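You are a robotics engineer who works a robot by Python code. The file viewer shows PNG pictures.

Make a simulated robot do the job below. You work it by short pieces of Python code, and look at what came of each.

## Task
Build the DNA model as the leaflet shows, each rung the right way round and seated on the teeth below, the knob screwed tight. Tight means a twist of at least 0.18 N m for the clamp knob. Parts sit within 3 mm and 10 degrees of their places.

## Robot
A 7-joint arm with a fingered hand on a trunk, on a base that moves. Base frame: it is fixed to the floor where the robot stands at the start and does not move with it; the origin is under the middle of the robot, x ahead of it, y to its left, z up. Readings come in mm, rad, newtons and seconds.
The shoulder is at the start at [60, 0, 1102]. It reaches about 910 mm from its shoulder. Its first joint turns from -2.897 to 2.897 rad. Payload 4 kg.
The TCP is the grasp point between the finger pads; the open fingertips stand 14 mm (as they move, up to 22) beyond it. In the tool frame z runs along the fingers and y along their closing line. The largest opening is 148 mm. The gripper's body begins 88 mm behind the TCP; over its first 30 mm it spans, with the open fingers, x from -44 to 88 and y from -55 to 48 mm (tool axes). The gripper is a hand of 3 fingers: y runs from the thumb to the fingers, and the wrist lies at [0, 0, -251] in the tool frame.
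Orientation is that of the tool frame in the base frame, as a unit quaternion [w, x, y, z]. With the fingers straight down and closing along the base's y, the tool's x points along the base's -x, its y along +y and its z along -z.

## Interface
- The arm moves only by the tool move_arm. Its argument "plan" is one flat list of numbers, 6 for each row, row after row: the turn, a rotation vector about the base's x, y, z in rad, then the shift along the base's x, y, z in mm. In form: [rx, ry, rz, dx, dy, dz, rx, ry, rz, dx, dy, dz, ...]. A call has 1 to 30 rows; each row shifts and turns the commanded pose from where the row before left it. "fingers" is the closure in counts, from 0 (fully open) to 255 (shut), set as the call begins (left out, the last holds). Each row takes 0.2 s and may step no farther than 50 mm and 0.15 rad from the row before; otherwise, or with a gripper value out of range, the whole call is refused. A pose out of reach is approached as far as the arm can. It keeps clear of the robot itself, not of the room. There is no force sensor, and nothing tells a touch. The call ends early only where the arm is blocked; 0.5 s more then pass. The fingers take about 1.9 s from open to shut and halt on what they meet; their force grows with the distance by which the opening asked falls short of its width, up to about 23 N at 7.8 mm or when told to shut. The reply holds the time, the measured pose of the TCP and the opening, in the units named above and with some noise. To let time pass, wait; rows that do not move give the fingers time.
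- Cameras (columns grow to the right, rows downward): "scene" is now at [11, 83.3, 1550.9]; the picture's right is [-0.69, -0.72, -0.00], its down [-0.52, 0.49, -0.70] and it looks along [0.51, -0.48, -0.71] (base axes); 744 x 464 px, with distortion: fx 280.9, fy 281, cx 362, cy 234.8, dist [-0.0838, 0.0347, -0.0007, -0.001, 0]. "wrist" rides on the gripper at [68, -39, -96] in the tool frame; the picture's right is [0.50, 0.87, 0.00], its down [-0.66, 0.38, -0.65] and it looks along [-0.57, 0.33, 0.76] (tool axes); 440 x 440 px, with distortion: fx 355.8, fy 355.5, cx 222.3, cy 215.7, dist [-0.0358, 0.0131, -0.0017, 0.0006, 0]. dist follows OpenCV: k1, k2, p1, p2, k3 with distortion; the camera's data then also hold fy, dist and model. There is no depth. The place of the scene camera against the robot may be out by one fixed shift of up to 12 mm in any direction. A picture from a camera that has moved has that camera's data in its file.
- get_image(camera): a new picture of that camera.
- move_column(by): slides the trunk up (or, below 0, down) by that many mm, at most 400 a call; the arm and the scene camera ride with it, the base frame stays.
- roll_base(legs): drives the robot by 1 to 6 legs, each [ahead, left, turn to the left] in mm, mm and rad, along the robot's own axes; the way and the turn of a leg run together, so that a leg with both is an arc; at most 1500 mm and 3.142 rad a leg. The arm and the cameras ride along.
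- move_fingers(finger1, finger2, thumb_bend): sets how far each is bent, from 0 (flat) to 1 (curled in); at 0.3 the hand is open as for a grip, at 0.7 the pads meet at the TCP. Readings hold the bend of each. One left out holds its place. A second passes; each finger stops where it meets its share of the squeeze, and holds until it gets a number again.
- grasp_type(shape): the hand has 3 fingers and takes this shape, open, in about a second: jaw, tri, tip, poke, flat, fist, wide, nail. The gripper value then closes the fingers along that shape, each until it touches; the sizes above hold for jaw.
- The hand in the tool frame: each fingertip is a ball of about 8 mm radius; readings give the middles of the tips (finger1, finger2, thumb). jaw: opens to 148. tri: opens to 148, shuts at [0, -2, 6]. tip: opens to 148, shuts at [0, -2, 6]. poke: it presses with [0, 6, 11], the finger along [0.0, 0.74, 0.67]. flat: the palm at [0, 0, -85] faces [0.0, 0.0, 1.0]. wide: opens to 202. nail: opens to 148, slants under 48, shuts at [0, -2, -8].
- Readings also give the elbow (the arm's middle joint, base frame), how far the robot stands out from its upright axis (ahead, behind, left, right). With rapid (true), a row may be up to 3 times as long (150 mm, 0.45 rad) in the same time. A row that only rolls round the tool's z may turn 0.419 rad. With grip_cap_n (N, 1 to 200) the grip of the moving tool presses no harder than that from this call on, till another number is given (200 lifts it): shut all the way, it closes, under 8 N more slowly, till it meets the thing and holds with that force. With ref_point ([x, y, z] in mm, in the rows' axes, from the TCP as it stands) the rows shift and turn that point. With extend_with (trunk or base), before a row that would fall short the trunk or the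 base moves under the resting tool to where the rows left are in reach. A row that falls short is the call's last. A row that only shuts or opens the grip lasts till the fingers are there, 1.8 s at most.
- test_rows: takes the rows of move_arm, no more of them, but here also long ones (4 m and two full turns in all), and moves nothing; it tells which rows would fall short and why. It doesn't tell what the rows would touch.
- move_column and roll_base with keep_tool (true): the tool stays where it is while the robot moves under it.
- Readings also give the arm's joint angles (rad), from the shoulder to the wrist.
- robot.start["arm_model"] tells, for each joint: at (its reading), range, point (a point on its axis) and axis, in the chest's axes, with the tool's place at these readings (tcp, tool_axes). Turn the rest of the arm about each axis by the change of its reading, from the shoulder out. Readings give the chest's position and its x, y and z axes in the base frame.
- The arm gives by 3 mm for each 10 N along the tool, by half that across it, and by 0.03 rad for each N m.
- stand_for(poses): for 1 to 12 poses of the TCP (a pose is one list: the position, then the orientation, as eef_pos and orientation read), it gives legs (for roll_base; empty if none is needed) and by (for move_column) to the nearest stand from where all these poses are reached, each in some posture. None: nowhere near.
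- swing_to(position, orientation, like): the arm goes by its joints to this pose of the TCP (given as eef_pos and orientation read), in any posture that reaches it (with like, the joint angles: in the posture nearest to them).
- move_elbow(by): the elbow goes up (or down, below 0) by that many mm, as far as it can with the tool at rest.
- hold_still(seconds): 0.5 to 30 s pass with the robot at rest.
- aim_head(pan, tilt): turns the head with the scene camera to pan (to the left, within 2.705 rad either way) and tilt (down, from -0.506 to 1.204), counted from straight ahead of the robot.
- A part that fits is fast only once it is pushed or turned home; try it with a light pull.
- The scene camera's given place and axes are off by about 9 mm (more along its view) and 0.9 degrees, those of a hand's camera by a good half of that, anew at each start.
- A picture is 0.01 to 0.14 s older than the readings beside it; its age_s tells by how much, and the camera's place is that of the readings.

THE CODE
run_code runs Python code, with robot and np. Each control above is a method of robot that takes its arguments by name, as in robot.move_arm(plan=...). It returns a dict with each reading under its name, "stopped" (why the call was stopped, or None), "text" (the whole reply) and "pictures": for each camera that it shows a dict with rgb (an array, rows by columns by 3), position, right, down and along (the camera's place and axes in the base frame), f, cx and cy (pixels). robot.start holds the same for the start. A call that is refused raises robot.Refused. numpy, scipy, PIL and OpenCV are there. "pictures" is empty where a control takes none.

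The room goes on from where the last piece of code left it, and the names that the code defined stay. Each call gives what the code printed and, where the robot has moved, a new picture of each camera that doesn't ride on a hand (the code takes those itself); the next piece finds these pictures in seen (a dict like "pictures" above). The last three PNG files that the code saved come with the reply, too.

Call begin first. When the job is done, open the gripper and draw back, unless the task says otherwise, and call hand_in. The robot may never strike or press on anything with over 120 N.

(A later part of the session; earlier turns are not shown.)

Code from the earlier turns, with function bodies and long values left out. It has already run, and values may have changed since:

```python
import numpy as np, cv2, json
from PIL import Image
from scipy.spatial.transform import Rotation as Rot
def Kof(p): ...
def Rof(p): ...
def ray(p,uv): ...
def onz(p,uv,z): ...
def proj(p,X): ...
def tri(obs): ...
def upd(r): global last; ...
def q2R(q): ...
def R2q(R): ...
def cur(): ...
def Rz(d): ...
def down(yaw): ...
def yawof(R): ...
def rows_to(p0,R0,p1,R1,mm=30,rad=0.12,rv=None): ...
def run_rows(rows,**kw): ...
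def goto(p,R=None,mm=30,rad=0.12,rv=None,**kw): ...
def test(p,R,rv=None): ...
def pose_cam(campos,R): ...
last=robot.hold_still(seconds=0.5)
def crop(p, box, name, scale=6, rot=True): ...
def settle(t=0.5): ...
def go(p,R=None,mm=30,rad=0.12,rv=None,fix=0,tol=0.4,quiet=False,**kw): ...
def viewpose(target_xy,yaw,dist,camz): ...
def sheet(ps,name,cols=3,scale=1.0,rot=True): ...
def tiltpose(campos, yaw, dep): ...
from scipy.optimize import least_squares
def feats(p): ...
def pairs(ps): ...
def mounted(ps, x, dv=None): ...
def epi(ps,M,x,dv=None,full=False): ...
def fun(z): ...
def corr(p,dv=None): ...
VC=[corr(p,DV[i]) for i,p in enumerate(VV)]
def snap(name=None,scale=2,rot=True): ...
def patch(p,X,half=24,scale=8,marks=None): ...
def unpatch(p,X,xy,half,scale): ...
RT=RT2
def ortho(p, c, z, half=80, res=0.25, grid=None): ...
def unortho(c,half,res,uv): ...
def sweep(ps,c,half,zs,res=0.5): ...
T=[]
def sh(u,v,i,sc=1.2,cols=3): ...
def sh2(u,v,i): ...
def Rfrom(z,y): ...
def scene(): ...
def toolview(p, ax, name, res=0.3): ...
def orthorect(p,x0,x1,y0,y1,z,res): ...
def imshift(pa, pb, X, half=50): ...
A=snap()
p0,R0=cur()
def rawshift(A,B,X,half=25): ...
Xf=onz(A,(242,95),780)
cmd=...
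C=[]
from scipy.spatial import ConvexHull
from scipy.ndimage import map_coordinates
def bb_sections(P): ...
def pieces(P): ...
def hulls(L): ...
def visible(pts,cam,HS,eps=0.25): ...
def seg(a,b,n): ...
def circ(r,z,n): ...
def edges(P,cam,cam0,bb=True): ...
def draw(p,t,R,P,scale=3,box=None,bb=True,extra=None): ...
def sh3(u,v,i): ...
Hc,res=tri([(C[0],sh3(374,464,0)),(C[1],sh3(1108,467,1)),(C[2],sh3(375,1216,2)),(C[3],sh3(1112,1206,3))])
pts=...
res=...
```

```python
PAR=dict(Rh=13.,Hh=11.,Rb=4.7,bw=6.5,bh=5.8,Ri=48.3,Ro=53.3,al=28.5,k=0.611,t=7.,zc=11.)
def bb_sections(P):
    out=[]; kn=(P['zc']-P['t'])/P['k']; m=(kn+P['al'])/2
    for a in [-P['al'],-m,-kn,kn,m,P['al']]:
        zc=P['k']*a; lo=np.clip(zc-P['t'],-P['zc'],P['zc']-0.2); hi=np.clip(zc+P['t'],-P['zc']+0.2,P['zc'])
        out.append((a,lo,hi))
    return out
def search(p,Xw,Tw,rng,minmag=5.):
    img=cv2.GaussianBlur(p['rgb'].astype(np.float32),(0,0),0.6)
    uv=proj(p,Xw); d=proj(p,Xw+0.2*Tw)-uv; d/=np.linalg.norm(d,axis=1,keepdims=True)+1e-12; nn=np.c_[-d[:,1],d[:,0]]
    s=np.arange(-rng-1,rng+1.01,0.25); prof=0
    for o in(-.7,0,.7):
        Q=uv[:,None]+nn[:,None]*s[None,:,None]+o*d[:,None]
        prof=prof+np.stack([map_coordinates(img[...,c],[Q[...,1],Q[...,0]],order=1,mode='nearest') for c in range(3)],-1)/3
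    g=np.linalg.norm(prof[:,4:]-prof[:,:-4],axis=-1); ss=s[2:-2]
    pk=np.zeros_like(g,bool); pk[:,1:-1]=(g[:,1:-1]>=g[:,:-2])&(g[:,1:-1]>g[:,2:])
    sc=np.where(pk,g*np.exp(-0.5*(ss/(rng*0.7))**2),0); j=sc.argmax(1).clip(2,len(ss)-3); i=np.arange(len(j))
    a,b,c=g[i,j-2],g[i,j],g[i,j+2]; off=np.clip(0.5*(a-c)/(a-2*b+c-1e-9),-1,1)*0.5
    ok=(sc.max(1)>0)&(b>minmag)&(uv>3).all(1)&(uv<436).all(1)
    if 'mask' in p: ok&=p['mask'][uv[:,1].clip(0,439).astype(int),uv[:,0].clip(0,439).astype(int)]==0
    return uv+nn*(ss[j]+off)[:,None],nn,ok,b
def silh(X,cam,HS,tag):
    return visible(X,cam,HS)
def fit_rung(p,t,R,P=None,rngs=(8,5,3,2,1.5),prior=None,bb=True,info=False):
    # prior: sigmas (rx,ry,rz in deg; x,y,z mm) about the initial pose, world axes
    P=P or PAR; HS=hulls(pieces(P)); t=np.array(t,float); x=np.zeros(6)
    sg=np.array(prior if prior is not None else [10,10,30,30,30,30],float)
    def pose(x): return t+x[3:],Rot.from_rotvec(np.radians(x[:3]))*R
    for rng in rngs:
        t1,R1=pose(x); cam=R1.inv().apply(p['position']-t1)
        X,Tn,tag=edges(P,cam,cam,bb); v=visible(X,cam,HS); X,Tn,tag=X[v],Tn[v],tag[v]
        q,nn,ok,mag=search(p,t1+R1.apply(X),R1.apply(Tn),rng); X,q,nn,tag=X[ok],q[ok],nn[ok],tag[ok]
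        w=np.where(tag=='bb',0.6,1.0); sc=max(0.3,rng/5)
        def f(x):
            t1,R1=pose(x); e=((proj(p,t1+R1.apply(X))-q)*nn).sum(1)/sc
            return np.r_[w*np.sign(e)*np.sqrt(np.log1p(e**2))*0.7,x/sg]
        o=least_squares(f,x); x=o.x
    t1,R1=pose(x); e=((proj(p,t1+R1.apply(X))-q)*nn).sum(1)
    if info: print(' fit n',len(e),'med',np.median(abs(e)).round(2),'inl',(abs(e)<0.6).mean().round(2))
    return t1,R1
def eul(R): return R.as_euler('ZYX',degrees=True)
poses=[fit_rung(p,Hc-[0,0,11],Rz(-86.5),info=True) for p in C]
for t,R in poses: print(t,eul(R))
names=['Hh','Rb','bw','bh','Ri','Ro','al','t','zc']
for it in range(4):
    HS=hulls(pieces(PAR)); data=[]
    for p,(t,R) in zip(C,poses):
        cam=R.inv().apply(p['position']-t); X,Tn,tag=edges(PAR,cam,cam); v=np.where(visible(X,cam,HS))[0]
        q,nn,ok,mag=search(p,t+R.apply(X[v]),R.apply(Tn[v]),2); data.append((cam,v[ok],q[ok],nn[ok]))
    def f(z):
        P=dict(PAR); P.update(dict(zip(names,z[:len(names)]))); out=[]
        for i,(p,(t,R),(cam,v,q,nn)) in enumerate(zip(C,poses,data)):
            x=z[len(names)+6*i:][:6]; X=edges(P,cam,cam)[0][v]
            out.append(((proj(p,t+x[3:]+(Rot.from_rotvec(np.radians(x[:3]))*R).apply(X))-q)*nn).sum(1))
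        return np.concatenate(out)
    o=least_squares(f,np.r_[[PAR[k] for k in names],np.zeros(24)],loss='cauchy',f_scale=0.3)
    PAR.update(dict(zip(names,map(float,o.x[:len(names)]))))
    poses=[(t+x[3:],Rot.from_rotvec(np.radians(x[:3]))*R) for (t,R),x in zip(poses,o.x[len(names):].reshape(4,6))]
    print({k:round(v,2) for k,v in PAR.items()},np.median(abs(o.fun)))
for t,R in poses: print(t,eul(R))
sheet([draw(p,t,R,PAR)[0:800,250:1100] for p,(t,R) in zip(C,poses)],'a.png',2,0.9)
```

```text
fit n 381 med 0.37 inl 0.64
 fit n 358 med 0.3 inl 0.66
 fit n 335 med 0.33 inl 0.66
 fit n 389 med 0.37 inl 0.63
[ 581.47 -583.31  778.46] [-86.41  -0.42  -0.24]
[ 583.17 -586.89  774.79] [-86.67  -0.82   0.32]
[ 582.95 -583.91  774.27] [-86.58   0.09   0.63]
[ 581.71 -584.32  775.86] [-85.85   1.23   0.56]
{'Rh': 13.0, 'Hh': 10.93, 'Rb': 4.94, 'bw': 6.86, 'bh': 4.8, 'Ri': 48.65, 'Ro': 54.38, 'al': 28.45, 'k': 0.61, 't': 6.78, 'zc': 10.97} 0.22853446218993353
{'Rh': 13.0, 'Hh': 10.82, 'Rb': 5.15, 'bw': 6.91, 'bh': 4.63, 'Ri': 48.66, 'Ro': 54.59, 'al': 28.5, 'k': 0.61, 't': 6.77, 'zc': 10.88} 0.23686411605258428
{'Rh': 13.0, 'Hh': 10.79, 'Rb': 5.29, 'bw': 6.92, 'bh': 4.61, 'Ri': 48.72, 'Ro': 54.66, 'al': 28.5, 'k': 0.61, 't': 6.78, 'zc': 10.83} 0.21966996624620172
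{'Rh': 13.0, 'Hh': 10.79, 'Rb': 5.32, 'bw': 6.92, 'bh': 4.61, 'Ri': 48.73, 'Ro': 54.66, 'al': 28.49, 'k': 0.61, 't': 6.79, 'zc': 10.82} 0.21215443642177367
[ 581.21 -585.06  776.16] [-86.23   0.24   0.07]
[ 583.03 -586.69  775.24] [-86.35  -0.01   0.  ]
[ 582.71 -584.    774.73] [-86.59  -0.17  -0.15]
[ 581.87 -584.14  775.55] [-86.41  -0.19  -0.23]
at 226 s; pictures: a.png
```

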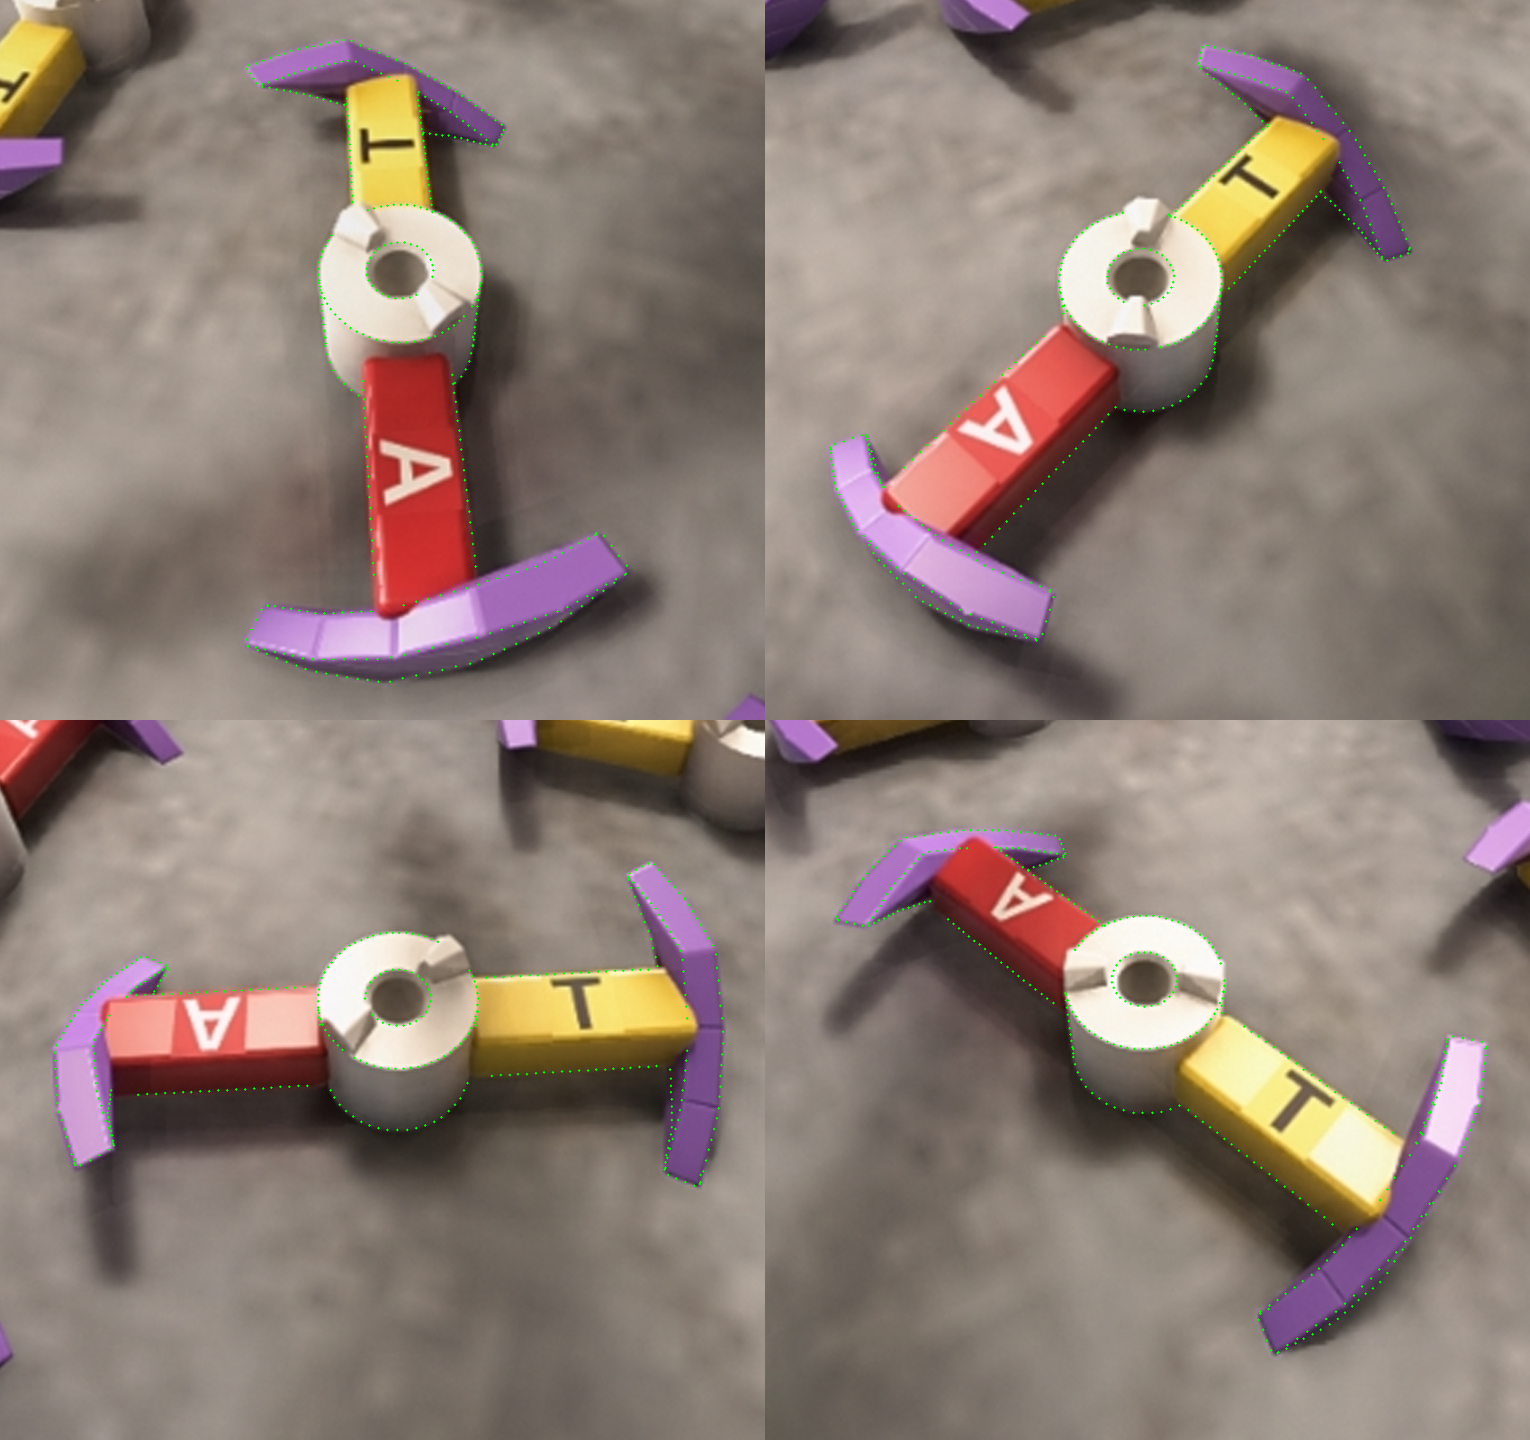

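```python
_edges=edges
def edges(P,cam,cam0,bb=True):
    X,Tn,tag=_edges(P,cam,cam0,bb); k=tag!='bore'; return X[k],Tn[k],tag[k]
TILT=8.
def Rgrip(tilt=None):
    a=np.radians(TILT if tilt is None else tilt)
    y=np.array([-np.cos(a),0,np.sin(a)]); z=np.array([-np.sin(a),0,-np.cos(a)])
    return Rot.from_matrix(np.stack([np.cross(y,z),y,z],1))
def grip_pose(t,az,X0=45.0,Z0=0.6,up=0):
    R=Rz(az)*Rgrip(); return np.array(t)+Rz(az).apply([X0,0,Z0+up])-R.apply([0,0,6]),R
# commanded pose bookkeeping
CMD=list(cur())
def rows_apply(rows):
    for r in rows:
        CMD[0]=CMD[0]+np.array(r[3:]); CMD[1]=Rot.from_rotvec(r[:3])*CMD[1]
def mv(p=None,R=None,d=None,mm=30,rad=0.12,yawpath=None,blend=0.3,quiet=False,wait=True,**kw):
    p0,R0=CMD
    if d is not None: p=p0+np.array(d,float)
    if p is None: p=p0
    if R is None: R=R0
    p=np.array(p,float)
    if yawpath is None: rows=rows_to(p0,R0,p,R,mm,rad)
    else:
        # turn about z by yawpath degrees, the rest of the turn spread along
        rest=((Rz(yawpath)*R0).inv()*R).as_rotvec()
        n=int(max(1,np.ceil(np.linalg.norm(p-p0)/mm),np.ceil((abs(np.radians(yawpath))+np.linalg.norm(rest))/rad)))
        Rs=[Rz(yawpath*i/n)*R0*Rot.from_rotvec(rest*i/n) for i in range(n+1)]
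        rows=[list((Rs[i+1]*Rs[i].inv()).as_rotvec())+list((p-p0)/n) for i in range(n)]
    r=run_rows(rows,**kw); rows_apply(rows)
    if wait: settle()
    p1,R1=cur(); e=p1-CMD[0]; er=(R1*CMD[1].inv()).as_rotvec()
    if r.get('stopped') or np.linalg.norm(e)>8 or np.linalg.norm(er)>0.04:
        print('!! off target',e,np.degrees(er),r['text']); CMD[0],CMD[1]=p1,R1; raise RuntimeError('off target')
    if blend:
        CMD[0]=CMD[0]+blend*e; CMD[1]=Rot.from_rotvec(blend*er)*CMD[1]
    if not quiet: print('at',p1,'err',e,'rot',np.degrees(er),'q',last['joint angles'],'open',last['opening'])
def fingers(n,**kw):
    upd(robot.move_arm(plan=[0]*6,fingers=int(n),**kw)); settle(); print('fingers',n,last['opening'],last['fingertips'])
def finger_mask(p,grow=0):
    m=np.zeros((440,440),np.uint8)
    Rc=p['R']; 
    # camera in tool frame (nominal + mount correction)
    q=dict(p); q.update(CAMT)
    for tip in p['tips']:
        tip=np.array(tip); rt=np.hypot(*tip[:2]); u=tip[:2]/rt
        J=[(rt,6,10.5),(rt+9.5,-9,12),(52+(rt-21)*0.45,-40,12.5),(37,-88,11)]
        for a,b in zip(J[:-1],J[1:]):
            for s in np.linspace(0,1,14):
                r_,z_,w=np.array(a)*(1-s)+np.array(b)*s; X=np.r_[u*r_,z_]
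                dep=(X-q['position'])@q['along']
                if dep<15: continue
                c=proj(q,X)[0]
                if np.abs(c).max()<1500: cv2.circle(m,(int(c[0]),int(c[1])),int(356*w*np.linalg.norm(X-q['position'])**.5/dep**1.5+grow),255,-1)
    return m
allv=[p for p in VC+T+C]
Rm=Rot.from_matrix([p['R'].inv().as_matrix()@Rof(p) for p in allv]).mean().as_matrix()
Pm=np.mean([p['R'].inv().apply(p['position']-p['tcp']) for p in allv],0)
CAMT=dict(position=Pm,right=Rm[:,0],down=Rm[:,1],along=Rm[:,2]); print(CAMT, np.std([p['R'].inv().apply(p['position']-p['tcp']) for p in allv],0))
_snap=snap
def snap(name=None):
    p=_snap(name); p['tips']=last['fingertips']; p['mask']=finger_mask(p)
    q=dict(p); q.update(CAMT); p['tool']=q
    p['cmd']=(CMD[0].copy(),CMD[1]); return p
def show(p,t=None,R=None,name='a.png',scale=2,extra=None,mask=True):
    im=draw(p,t,R,PAR,scale,extra=extra) if t is not None else cv2.resize(p['rgb'],None,fx=scale,fy=scale,interpolation=cv2.INTER_CUBIC)
    if mask:
        cs,_=cv2.findContours(cv2.resize(p['mask'],None,fx=scale,fy=scale,interpolation=0),cv2.RETR_LIST,cv2.CHAIN_APPROX_NONE); cv2.drawContours(im,cs,-1,(255,255,0),1)
    im=np.ascontiguousarray(np.rot90(im,2))
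    if name: Image.fromarray(im).save(name)
    return im
t4=np.array([582.2,-585,775.4]); az=-86.4
P,R=grip_pose(t4,az,up=55); print(P,yawof(R))
fingers(204)
mv(P,R,mm=20)
A=snap(); t,Rr=fit_rung(A,t4,Rz(az),prior=[.3,.3,10,10,10,10],info=True); print(t,eul(Rr)); show(A,t,Rr)
```

```text
{'position': array([ 67.78, -37.97, -89.01]), 'right': array([ 0.5 ,  0.87, -0.  ]), 'down': array([-0.66,  0.38, -0.65]), 'along': array([-0.57,  0.33,  0.76])} [0.81 0.84 0.73]
[ 585.08 -630.74  836.94] 3.5999999999999845
fingers 204 29.6 [[20.1, 11.5, 7.0], [-18.8, 11.0, 6.0], [0.3, -23.4, 5.4]]
at [ 585.6 -630.   838.9] err [0.52 0.74 1.96] rot [-0.2  -0.02 -0.15] q [0.311, 0.84, 0.204, 1.578, -0.045, 0.803, -2.058] open 29.6
 fit n 145 med 0.11 inl 0.85
[ 583.26 -584.82  775.33] [-86.43  -0.15   0.05]
at 231 s; pictures: scene, a.png
```

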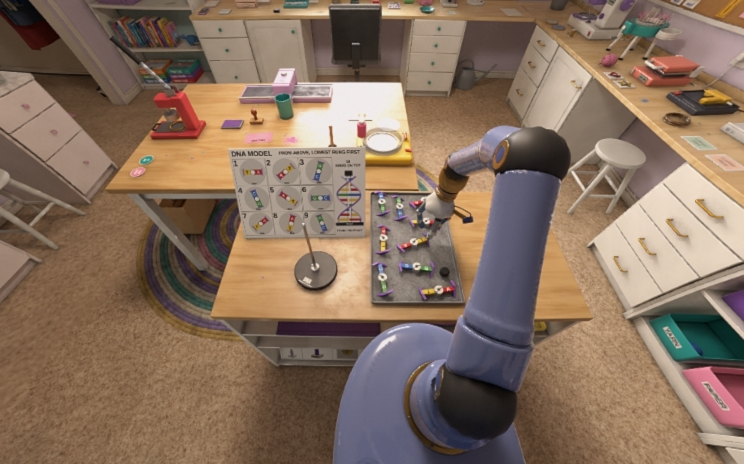

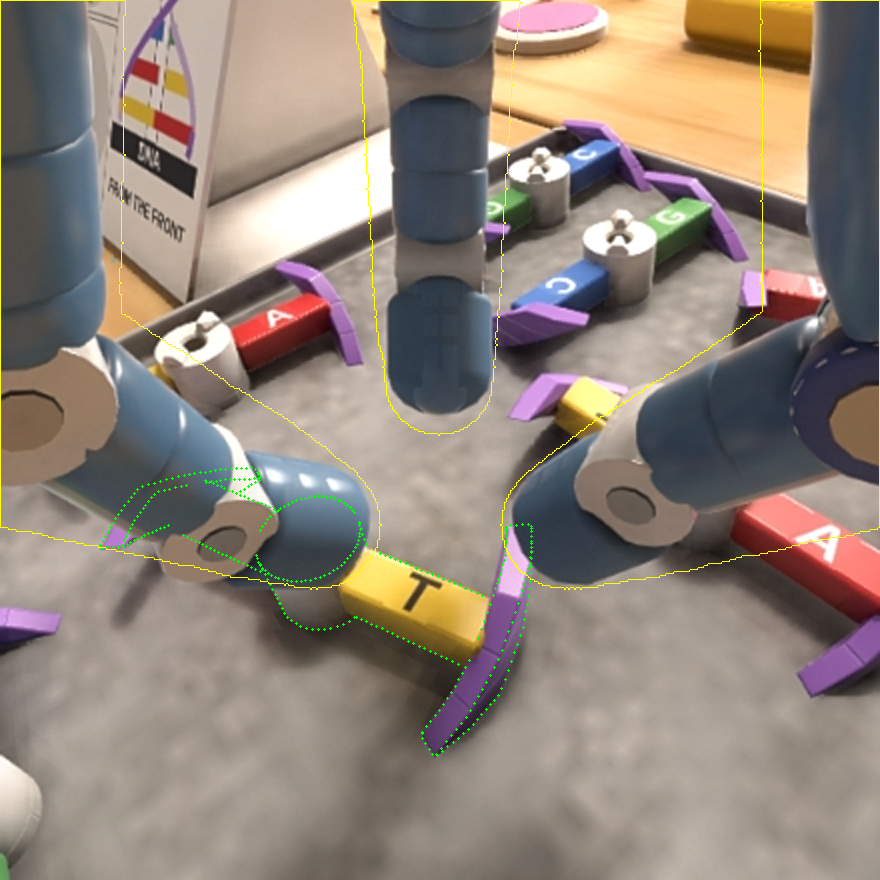

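```python
q=A['tool']
def onplane(q,uv,n,c):
    o,d=ray(q,uv); return o+d*(c-o@n)/(d@n)
u1=np.array([.866,.5,0]); n1=np.array([.5,-.866,0]); u3=np.array([0,-1.,0]); n3=np.array([1.,0,0])
for nm,uv,u,n_ in [('f1 dist',(222,541),u1,n1),('f1 kn',(18,418),u1,n1),('th dist',(631,505),u3,n3),('th kn',(875,415),u3,n3)]:
    X=onplane(q,(439.25-uv[0]/2,439.25-uv[1]/2),n_,9.); print(nm,X@u,X[2])
im=cv2.resize(A['rgb'],None,fx=4,fy=4,interpolation=cv2.INTER_CUBIC)
def sphere_outline(q,c,r,n=60):
    d=c-q['position'];L=np.linalg.norm(d);d=d/L; a=np.cross(d,[0,0,1.]);a/=np.linalg.norm(a);b=np.cross(d,a)
    th=np.linspace(0,2*np.pi,n,endpoint=False); rr=r*np.sqrt(1-(r/L)**2)
    return proj(q,c-d*r*r/L+rr*(np.cos(th)[:,None]*a+np.sin(th)[:,None]*b))
for ang in(30,150,270):
    c=np.array([22.7*np.cos(np.radians(ang)),22.7*np.sin(np.radians(ang)),6])
    for u in sphere_outline(q,c,8): cv2.circle(im,tuple(np.round((u+.5)*4-.5).astype(int).tolist()),1,(0,255,0),-1)
Image.fromarray(np.rot90(im,2)[500:1300,300:1450]).save('a.png')
```

```text
f1 dist 37.82890745960427 -11.613581357216859
f1 kn 50.44237800471351 -41.695532822912284
th dist 33.16009017244284 -15.994548899816266
th kn 51.06667395881576 -42.09925138849341
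at 231 s; pictures: a.png
```

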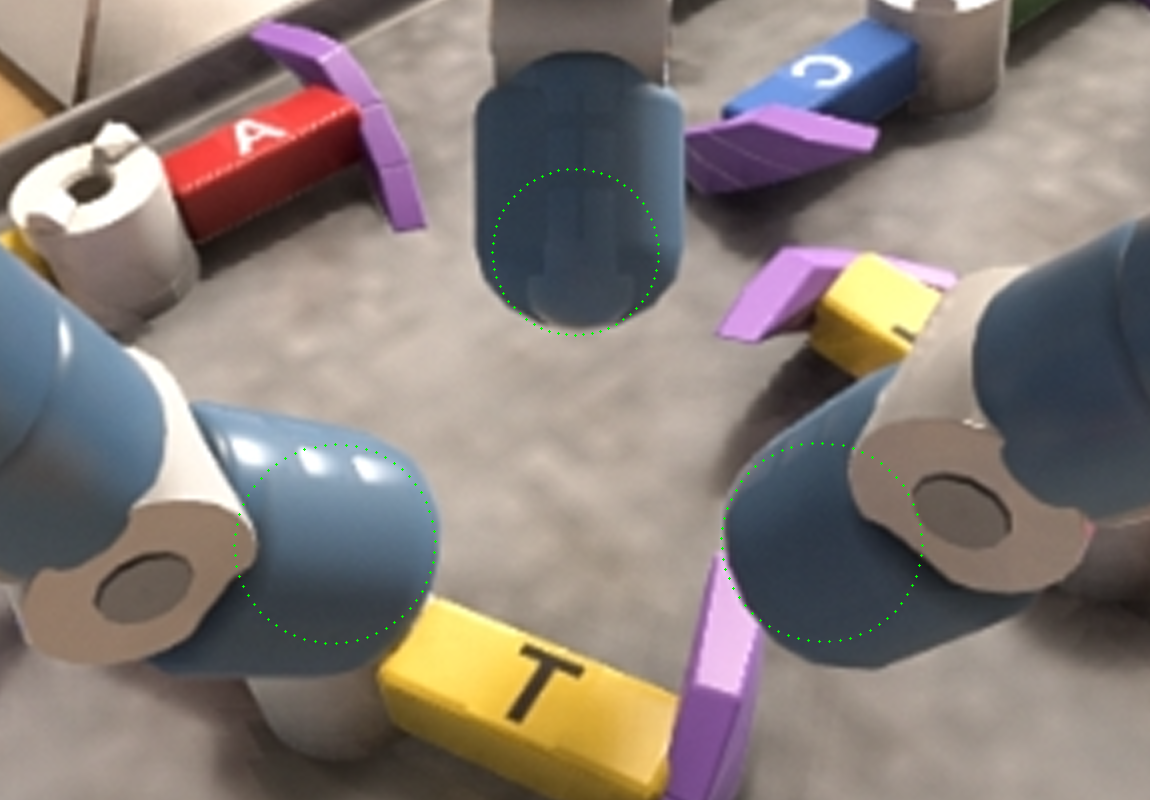

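```python
def finger_mask(p,grow=1.5):
    m=np.zeros((440,440),np.uint8); q=dict(p); q.update(CAMT)
    for i,tip in enumerate(p['tips']):
        tip=np.array(tip); rt=np.hypot(*tip[:2]); ang=np.radians([30,150,270][i]); u=np.array([np.cos(ang),np.sin(ang)]); w=np.array([-u[1],u[0]])
        J=[(rt,6,7.5,2.8),((rt+15.5,-11.6) if i<2 else (rt+11,-15.5))+(7.5,3),(50.7+(rt-22.7)*0.45,-42,8,2),(37,-88,8,1)]
        for a,b in zip(J[:-1],J[1:]):
            for s in np.linspace(0,1,14):
                r_,z_,rad_,hw=np.array(a)*(1-s)+np.array(b)*s
                for o in(-hw,hw):
                    X=np.r_[u*r_+w*o,z_]
                    if (X-q['position'])@q['along']<20: continue
                    c=sphere_outline(q,X,rad_,16)
                    if np.abs(c).max()<1200: cv2.fillConvexPoly(m,np.round(c).astype(np.int32),255)
            if b is not J[-1]:
                r_,z_=b[:2]; rr=7 if b is J[1] else 8.5
                pts=np.array([np.r_[u*(r_+rr*np.cos(t))+w*o,z_+rr*np.sin(t)] for t in np.linspace(0,6.28,16) for o in(-9.3,9.3)])
                c=proj(q,pts)
                if np.abs(c).max()<1200: cv2.fillConvexPoly(m,cv2.convexHull(np.round(c).astype(np.int32)),255)
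    return cv2.dilate(m,np.ones((3,3),np.uint8),iterations=int(round(grow)))
def snap(name=None):
    p=_snap(name); p['tips']=last['fingertips']; p['mask']=finger_mask(p)
    q=dict(p); q.update(CAMT); p['tool']=q
    # camera placed by the commanded pose
    p['cmd']=(CMD[0].copy(),CMD[1]); c=dict(p); M=CMD[1].as_matrix()
    c['position']=CMD[0]+M@CAMT['position']
    for k in('right','down','along'): c[k]=M@CAMT[k]
    p['c']=c; return p
def report(t,Rr):
    # finger plane centre in the rung's frame
    c=CMD[0]+CMD[1].apply([0,0,6]); print(' rung',t,eul(Rr),'hand in rung frame',Rr.inv().apply(c-t),'rot',eul(Rr.inv()*CMD[1]*Rgrip().inv()))
t=t4.copy()
for up in [25,10]:
    P,R=grip_pose(t,az,up=up); mv(P,R,mm=12)
    A=snap(); t,Rr=fit_rung(A['c'],t,Rz(az),prior=[.3,.3,10,10,10,10],rngs=(6,4,2,1.5),info=True); report(t,Rr); az=eul(Rr)[0]
show(A['c'],t,Rr)
```

```text
at [ 584.8 -630.8  806.1] err [-0.28 -0.06 -0.84] rot [-0.2  -0.02 -0.15] q [0.311, 0.908, 0.199, 1.566, -0.058, 0.747, -2.059] open 29.6
 fit n 200 med 0.22 inl 0.82
 rung [ 583.73 -584.31  776.3 ] [-86.27  -0.02  -0.1 ] hand in rung frame [45.61 -1.8  24.42] rot [-0.17 -0.03  0.1 ]
at [ 586.2 -630.   791.5] err [-0.51  0.05 -1.35] rot [-0.2  -0.02 -0.28] q [0.305, 0.941, 0.197, 1.552, -0.063, 0.73, -2.056] open 29.6
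 fit n 219 med 0.22 inl 0.82
 rung [ 583.37 -584.47  775.5 ] [-86.06   0.06  -0.09] hand in rung frame [44.83  0.03 11.05] rot [-0.29 -0.12  0.09]
at 234 s; pictures: scene, a.png
```

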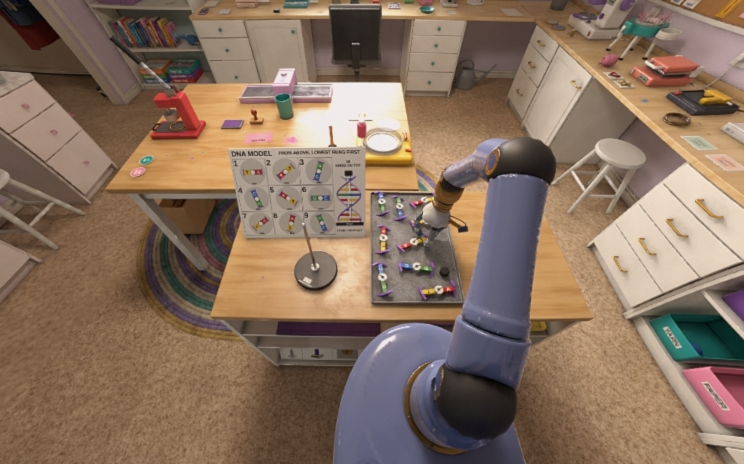

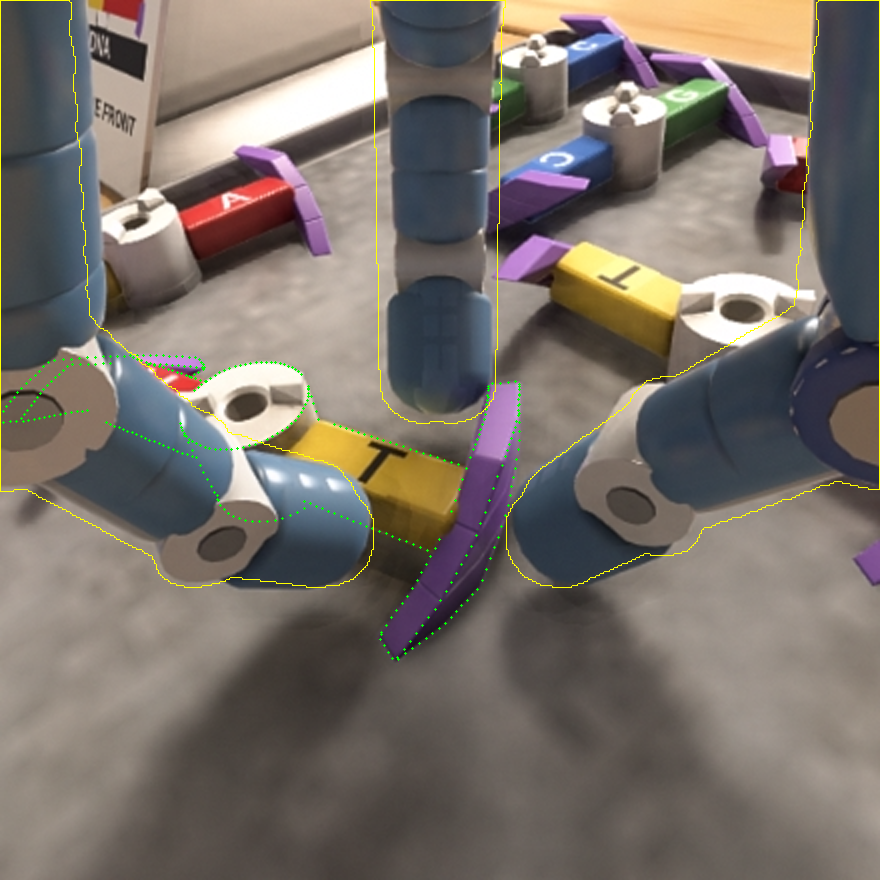

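```python
P,R=grip_pose(t,az,X0=44,up=0); mv(P,R,mm=6)
A=snap(); t,Rr=fit_rung(A['c'],t,Rz(az),prior=[1,1,10,10,10,10],rngs=(6,4,2,1.5),info=True); report(t,Rr)
i1=show(A['c'],t,Rr,None)
fingers(255,grip_cap_n=7); settle(1)
print(last['bend'],last['fingertips'],last['opening'])
B=snap(); t2,Rr2=fit_rung(B['c'],t,Rr,prior=[5,5,10,10,10,10],rngs=(8,6,4,2,1.5),info=True); report(t2,Rr2)
Image.fromarray(np.hstack([i1,show(B['c'],t2,Rr2,None)])).save('a.png')
```

```text
at [ 586.4 -627.8  783.2] err [-0.05  1.4   1.16] rot [ 0.27 -0.15 -0.04] q [0.309, 0.962, 0.204, 1.548, -0.063, 0.714, -2.066] open 29.6
 fit n 229 med 0.25 inl 0.8
 rung [ 583.61 -585.57  774.8 ] [-86.11  -0.09  -0.22] hand in rung frame [42.46 -0.12  1.58] rot [0.03 0.16 0.27]
fingers 255 14.8 [[12.2, 6.9, 5.4], [-11.7, 7.8, 6.3], [0.3, -14.8, 5.4]]
[0.66, 0.67, 0.66] [[12.2, 6.9, 5.4], [-11.7, 7.8, 6.3], [0.3, -14.8, 5.4]] 14.8
 fit n 78 med 0.52 inl 0.53
 rung [ 584.21 -582.05  770.79] [-75.65   0.32  -0.66] hand in rung frame [44.97 -9.34  5.8 ] rot [-10.43  -0.12   0.76]
at 238 s; pictures: scene, a.png
```

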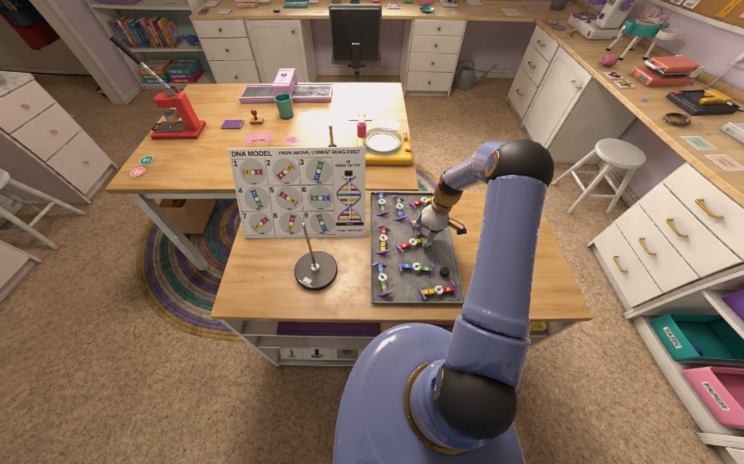

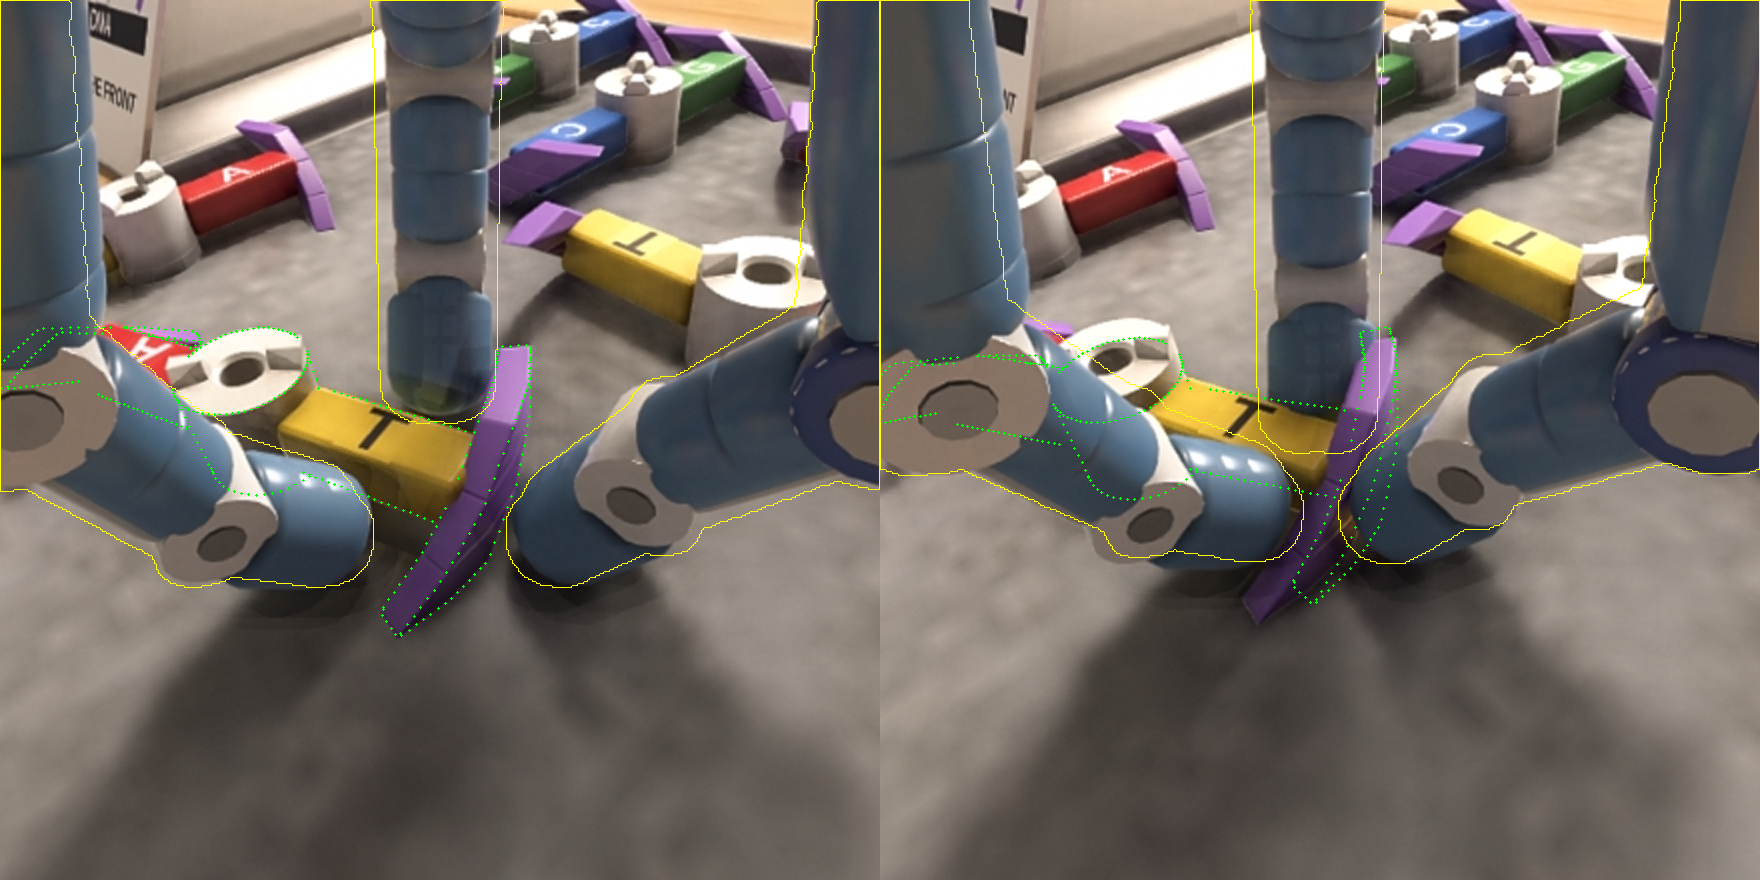

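```python
def inhand_guess(X0=47.5,Z0=1.5):
    Rr=CMD[1]*Rgrip().inv(); c=CMD[0]+CMD[1].apply([0,0,6]); return c-Rr.apply([X0,0,Z0]),Rr
tg,Rg_=inhand_guess(47.5,1.6)
t2,Rr2=fit_rung(B['c'],tg,Rg_,prior=[3,3,3,3,3,3],rngs=(5,4,2,1.5),info=True); report(t2,Rr2)
i1=show(B['c'],t2,Rr2,None,3)[350:1050,0:1000]
mv(d=[0,0,30],mm=8)
B2=snap(); t3,Rr3=fit_rung(B2['c'],t2+[0,0,30],Rr2,prior=[3,3,3,3,3,3],rngs=(5,4,2,1.5),info=True); report(t3,Rr3)
print(last['fingertips'])
Image.fromarray(np.vstack([i1,show(B2['c'],t3,Rr3,None,3)[350:1050,0:1000]])).save('a.png')
```

```text
fit n 125 med 0.21 inl 0.82
 rung [ 583.93 -582.43  776.04] [-86.84  -0.07  -0.93] hand in rung frame [45.58 -0.06  0.34] rot [0.77 0.14 0.99]
at [ 585.7 -630.6  813. ] err [-0.74 -1.82  0.61] rot [ 0.19 -0.1  -0.03] q [0.321, 0.897, 0.215, 1.562, -0.061, 0.766, -2.066] open 14.9
 fit n 120 med 0.25 inl 0.7
 rung [ 583.16 -582.66  805.88] [-85.86  -0.42  -0.18] hand in rung frame [45.92 -0.31  0.41] rot [-0.22  0.55  0.26]
[[12.2, 6.9, 5.4], [-11.7, 7.8, 6.3], [0.3, -14.0, 4.9]]
at 240 s; pictures: scene, a.png
```

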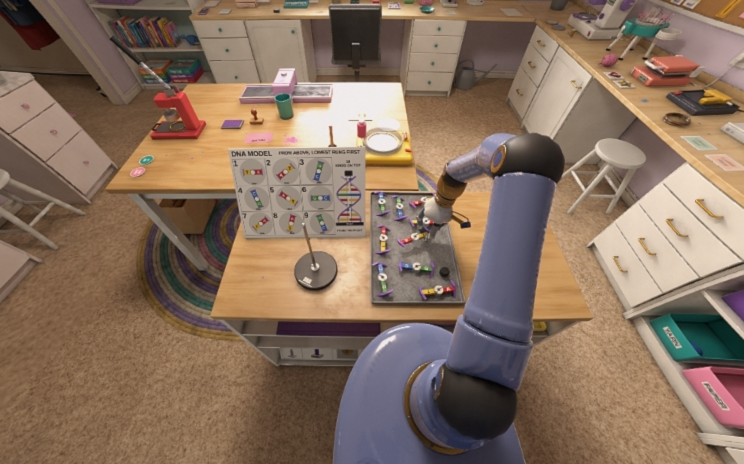

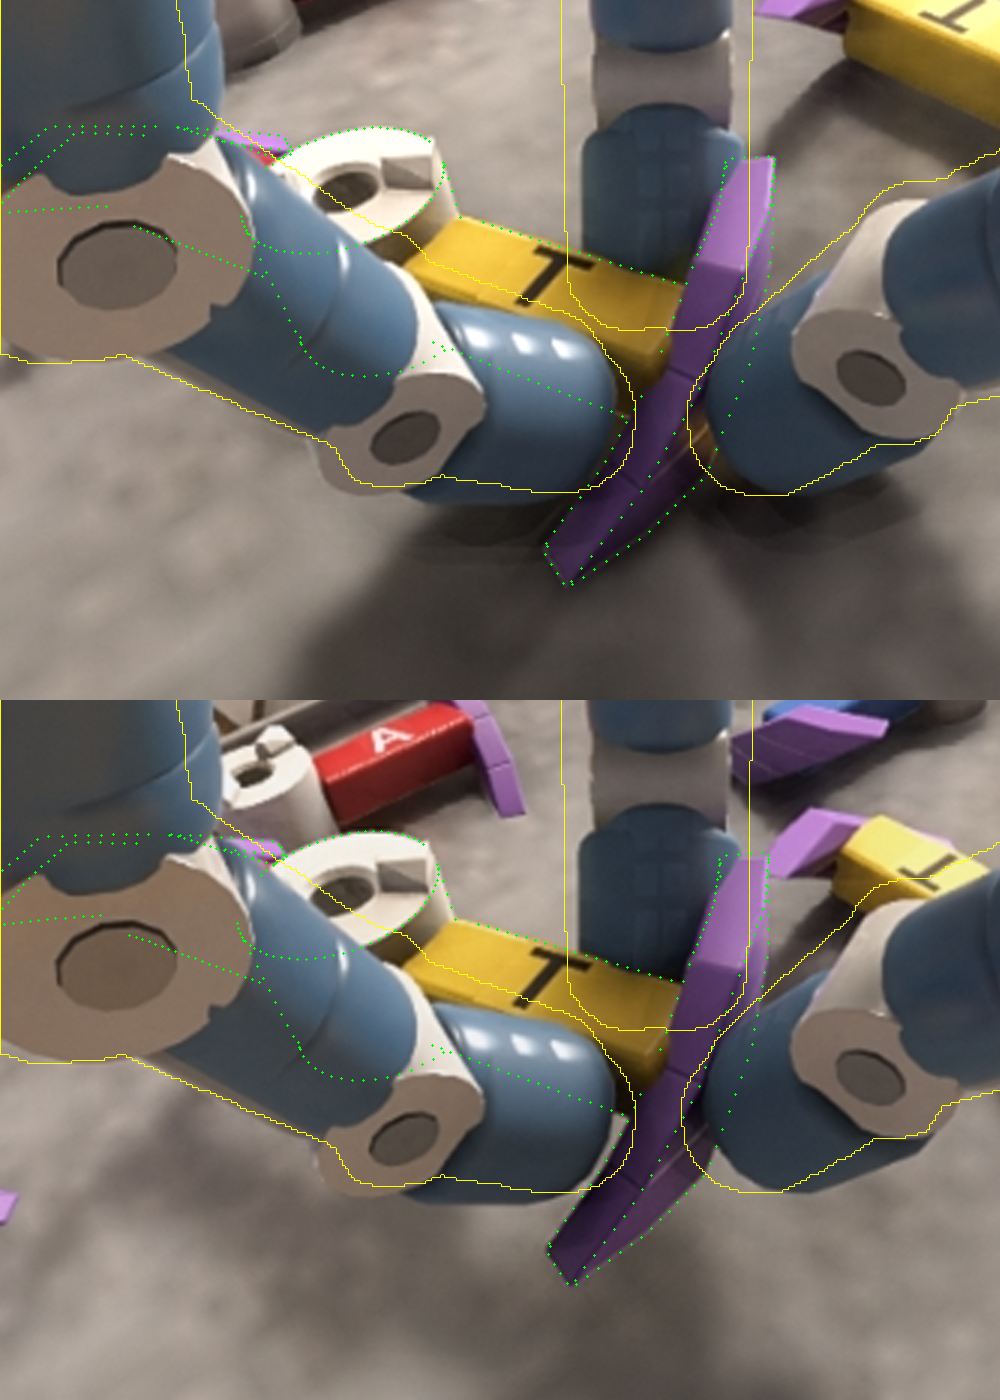

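```python
SP=dict(Rp=66.,zp=-1.,Rr=3.9,Rt=3.2,Hr=225.5,Rc=13.,zc=11.8)
LAB=-134.7
def stand_edges(P,cam,nrung=0):
    E=[];tag=[]
    def add(e,t,k=None):
        if k is not None: e=(e[0][k],e[1][k])
        E.append(e); tag.extend([t]*len(e[0]))
    a0=np.arctan2(cam[1],cam[0]); D=np.hypot(cam[0],cam[1])
    e=circ(P['Rp'],P['zp'],120); k=(e[0][:,:2]@cam[:2])<P['Rp']**2*0.8; add(e,'plate',k)
    da=np.arccos(min(1,3.9/D))
    for a in(a0+da,a0-da):
        c=P['Rr']*np.array([np.cos(a),np.sin(a)])
        add(seg([*c,P['Hr']-12],[*c,P['Hr']-1.5],14),'tip')
        add(seg([*c,20+22*nrung],[*c,P['Hr']-14],30),'rod')
    e=circ(P['Rt'],P['Hr'],24); k=(e[0][:,:2]@cam[:2])<0; add(e,'cap',k); add(e,'capn',~k)
    if nrung==0: add(circ(P['Rc'],P['zc'],36),'collar')
    return np.vstack([e[0] for e in E]),np.vstack([e[1] for e in E]),np.array(tag)
ST=np.array([RT[0],RT[1],781.5])
names=['Rp','Rr','Rt','Hr','Rc','zc']; offs=np.zeros((len(VC),3))
for it in range(4):
    data=[]
    for p,o_ in zip(VC,offs):
        cam=p['position']-ST; X,Tn,tag=stand_edges(SP,cam)
        q,nn,ok,mag=search(p,ST+o_+X,Tn,2.5 if it<2 else 1.5); data.append((cam,ok,q[ok],nn[ok],tag[ok]))
    def f(z):
        P=dict(SP); P.update(dict(zip(names,z[:6]))); out=[]
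        for i,(p,(cam,ok,q,nn,tag)) in enumerate(zip(VC,data)):
            X=stand_edges(P,cam)[0][ok]; out.append(((proj(p,ST+z[6+3*i:9+3*i]+X)-q)*nn).sum(1))
        return np.concatenate(out+[z[6:]*0.3])
    o=least_squares(f,np.r_[[SP[k] for k in names],offs.ravel()],loss='cauchy',f_scale=0.3)
    SP.update(dict(zip(names,map(float,o.x[:6])))); offs=o.x[6:].reshape(-1,3)
    print({k:round(v,2) for k,v in SP.items()},np.median(abs(o.fun)))
print(offs.T)
tg_=np.concatenate([d[4] for d in data]); 
for k in set(tg_): print(k,np.median(abs(o.fun[:len(tg_)][tg_==k])).round(2))
def drawpts(p,X,scale=3):
    im=cv2.resize(p['rgb'],None,fx=scale,fy=scale,interpolation=cv2.INTER_CUBIC)
    for u in proj(p,X): cv2.circle(im,tuple(np.round((u+.5)*scale-.5).astype(int).tolist()),1,(0,255,0),-1)
    return im
sheet([drawpts(VC[i],ST+offs[i]+stand_edges(SP,VC[i]['position']-ST)[0],4)[100:1250,650:1250] for i in(1,5,8)],'a.png',3,0.9)
```

```text
Traceback (most recent call last):
  File "code35", line 31, in <module>
    o=least_squares(f,np.r_[[SP[k] for k in names],offs.ravel()],loss='cauchy',f_scale=0.3)
  File "code35", line 29, in f
    X=stand_edges(P,cam)[0][ok]; out.append(((proj(p,ST+z[6+3*i:9+3*i]+X)-q)*nn).sum(1))
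      ~~~~~~~~~~~~~~~~~~~~~^^^^
IndexError: boolean index did not match indexed array along axis 0; size of axis is 234 but size of corresponding boolean axis is 230
at 240 s; pictures: none, as the robot has not moved
```

```python
def stand_edges(P,cam,nrung=0):
    E=[];tag=[]
    def add(e,t,k=None):
        if k is not None: e=(e[0][k],e[1][k])
        E.append(e); tag.extend([t]*len(e[0]))
    a0=np.arctan2(cam[1],cam[0]); D=np.hypot(cam[0],cam[1])
    e=circ(P['Rp'],P['zp'],120); k=(circ(66,0,120)[0][:,:2]@cam[:2])<66**2*0.8; add(e,'plate',k)
    da=np.arccos(min(1,3.9/D))
    for a in(a0+da,a0-da):
        c=P['Rr']*np.array([np.cos(a),np.sin(a)])
        add(seg([*c,P['Hr']-12],[*c,P['Hr']-1.5],14),'tip')
        add(seg([*c,min(200,20+22*nrung)],[*c,P['Hr']-14],30),'rod')
    e=circ(P['Rt'],P['Hr'],24); k=(circ(1,0,24)[0][:,:2]@cam[:2])<0; add(e,'cap',k); add(e,'capn',~k)
    if nrung==0: add(circ(P['Rc'],P['zc'],36),'collar')
    return np.vstack([e[0] for e in E]),np.vstack([e[1] for e in E]),np.array(tag)
names=['Rp','Rr','Rt','Hr','Rc','zc']; offs=np.zeros((len(VC),3))
for it in range(4):
    data=[]
    for p,o_ in zip(VC,offs):
        cam=p['position']-ST; X,Tn,tag=stand_edges(SP,cam)
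        q,nn,ok,mag=search(p,ST+o_+X,Tn,2.5 if it<2 else 1.5); data.append((cam,ok,q[ok],nn[ok],tag[ok]))
    def f(z):
        P=dict(SP); P.update(dict(zip(names,z[:6]))); out=[]
        for i,(p,(cam,ok,q,nn,tag)) in enumerate(zip(VC,data)):
            X=stand_edges(P,cam)[0][ok]; out.append(((proj(p,ST+z[6+3*i:9+3*i]+X)-q)*nn).sum(1))
        return np.concatenate(out+[z[6:]*0.3])
    o=least_squares(f,np.r_[[SP[k] for k in names],offs.ravel()],loss='cauchy',f_scale=0.3)
    SP.update(dict(zip(names,map(float,o.x[:6])))); offs=o.x[6:].reshape(-1,3)
    print({k:round(v,2) for k,v in SP.items()},np.median(abs(o.fun)))
print(offs.T)
tg_=np.concatenate([d[4] for d in data]); 
for k in set(tg_): print(k,np.median(abs(o.fun[:len(tg_)][tg_==k])).round(2))
def drawpts(p,X,scale=3):
    im=cv2.resize(p['rgb'],None,fx=scale,fy=scale,interpolation=cv2.INTER_CUBIC)
    for u in proj(p,X): cv2.circle(im,tuple(np.round((u+.5)*scale-.5).astype(int).tolist()),1,(0,255,0),-1)
    return im
sheet([drawpts(VC[i],ST+offs[i]+stand_edges(SP,VC[i]['position']-ST)[0],4)[100:1250,650:1250] for i in(1,5,8)],'a.png',3,0.9)
```

```text
{'Rp': 66.87, 'zp': -1.0, 'Rr': 3.79, 'Rt': 2.9, 'Hr': 226.57, 'Rc': 12.84, 'zc': 13.77} 0.12610911702472954
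{'Rp': 66.9, 'zp': -1.0, 'Rr': 3.78, 'Rt': 2.9, 'Hr': 226.62, 'Rc': 12.84, 'zc': 13.85} 0.12739467162508447
{'Rp': 66.9, 'zp': -1.0, 'Rr': 3.79, 'Rt': 2.89, 'Hr': 226.64, 'Rc': 12.84, 'zc': 13.85} 0.1271145942388591
{'Rp': 66.9, 'zp': -1.0, 'Rr': 3.79, 'Rt': 2.89, 'Hr': 226.64, 'Rc': 12.84, 'zc': 13.85} 0.1264635317545153
[[-0.18 -0.39 -0.52  0.07  1.05  0.66  0.28 -0.39 -0.94 -0.43  0.33 -0.34 -0.4  -0.08]
 [ 0.3   0.25  0.75  0.97  0.54 -0.29  0.77  0.32 -0.46 -1.2  -1.45 -0.15  0.31  0.4 ]
 [-0.5  -0.75 -0.16 -0.15  0.25 -0.49 -0.39 -0.61 -0.23 -0.2   0.36 -0.17 -0.09 -0.19]]
rod 0.14
capn 0.2
tip 0.23
plate 0.08
cap 0.22
collar 0.14
at 240 s; pictures: a.png
```

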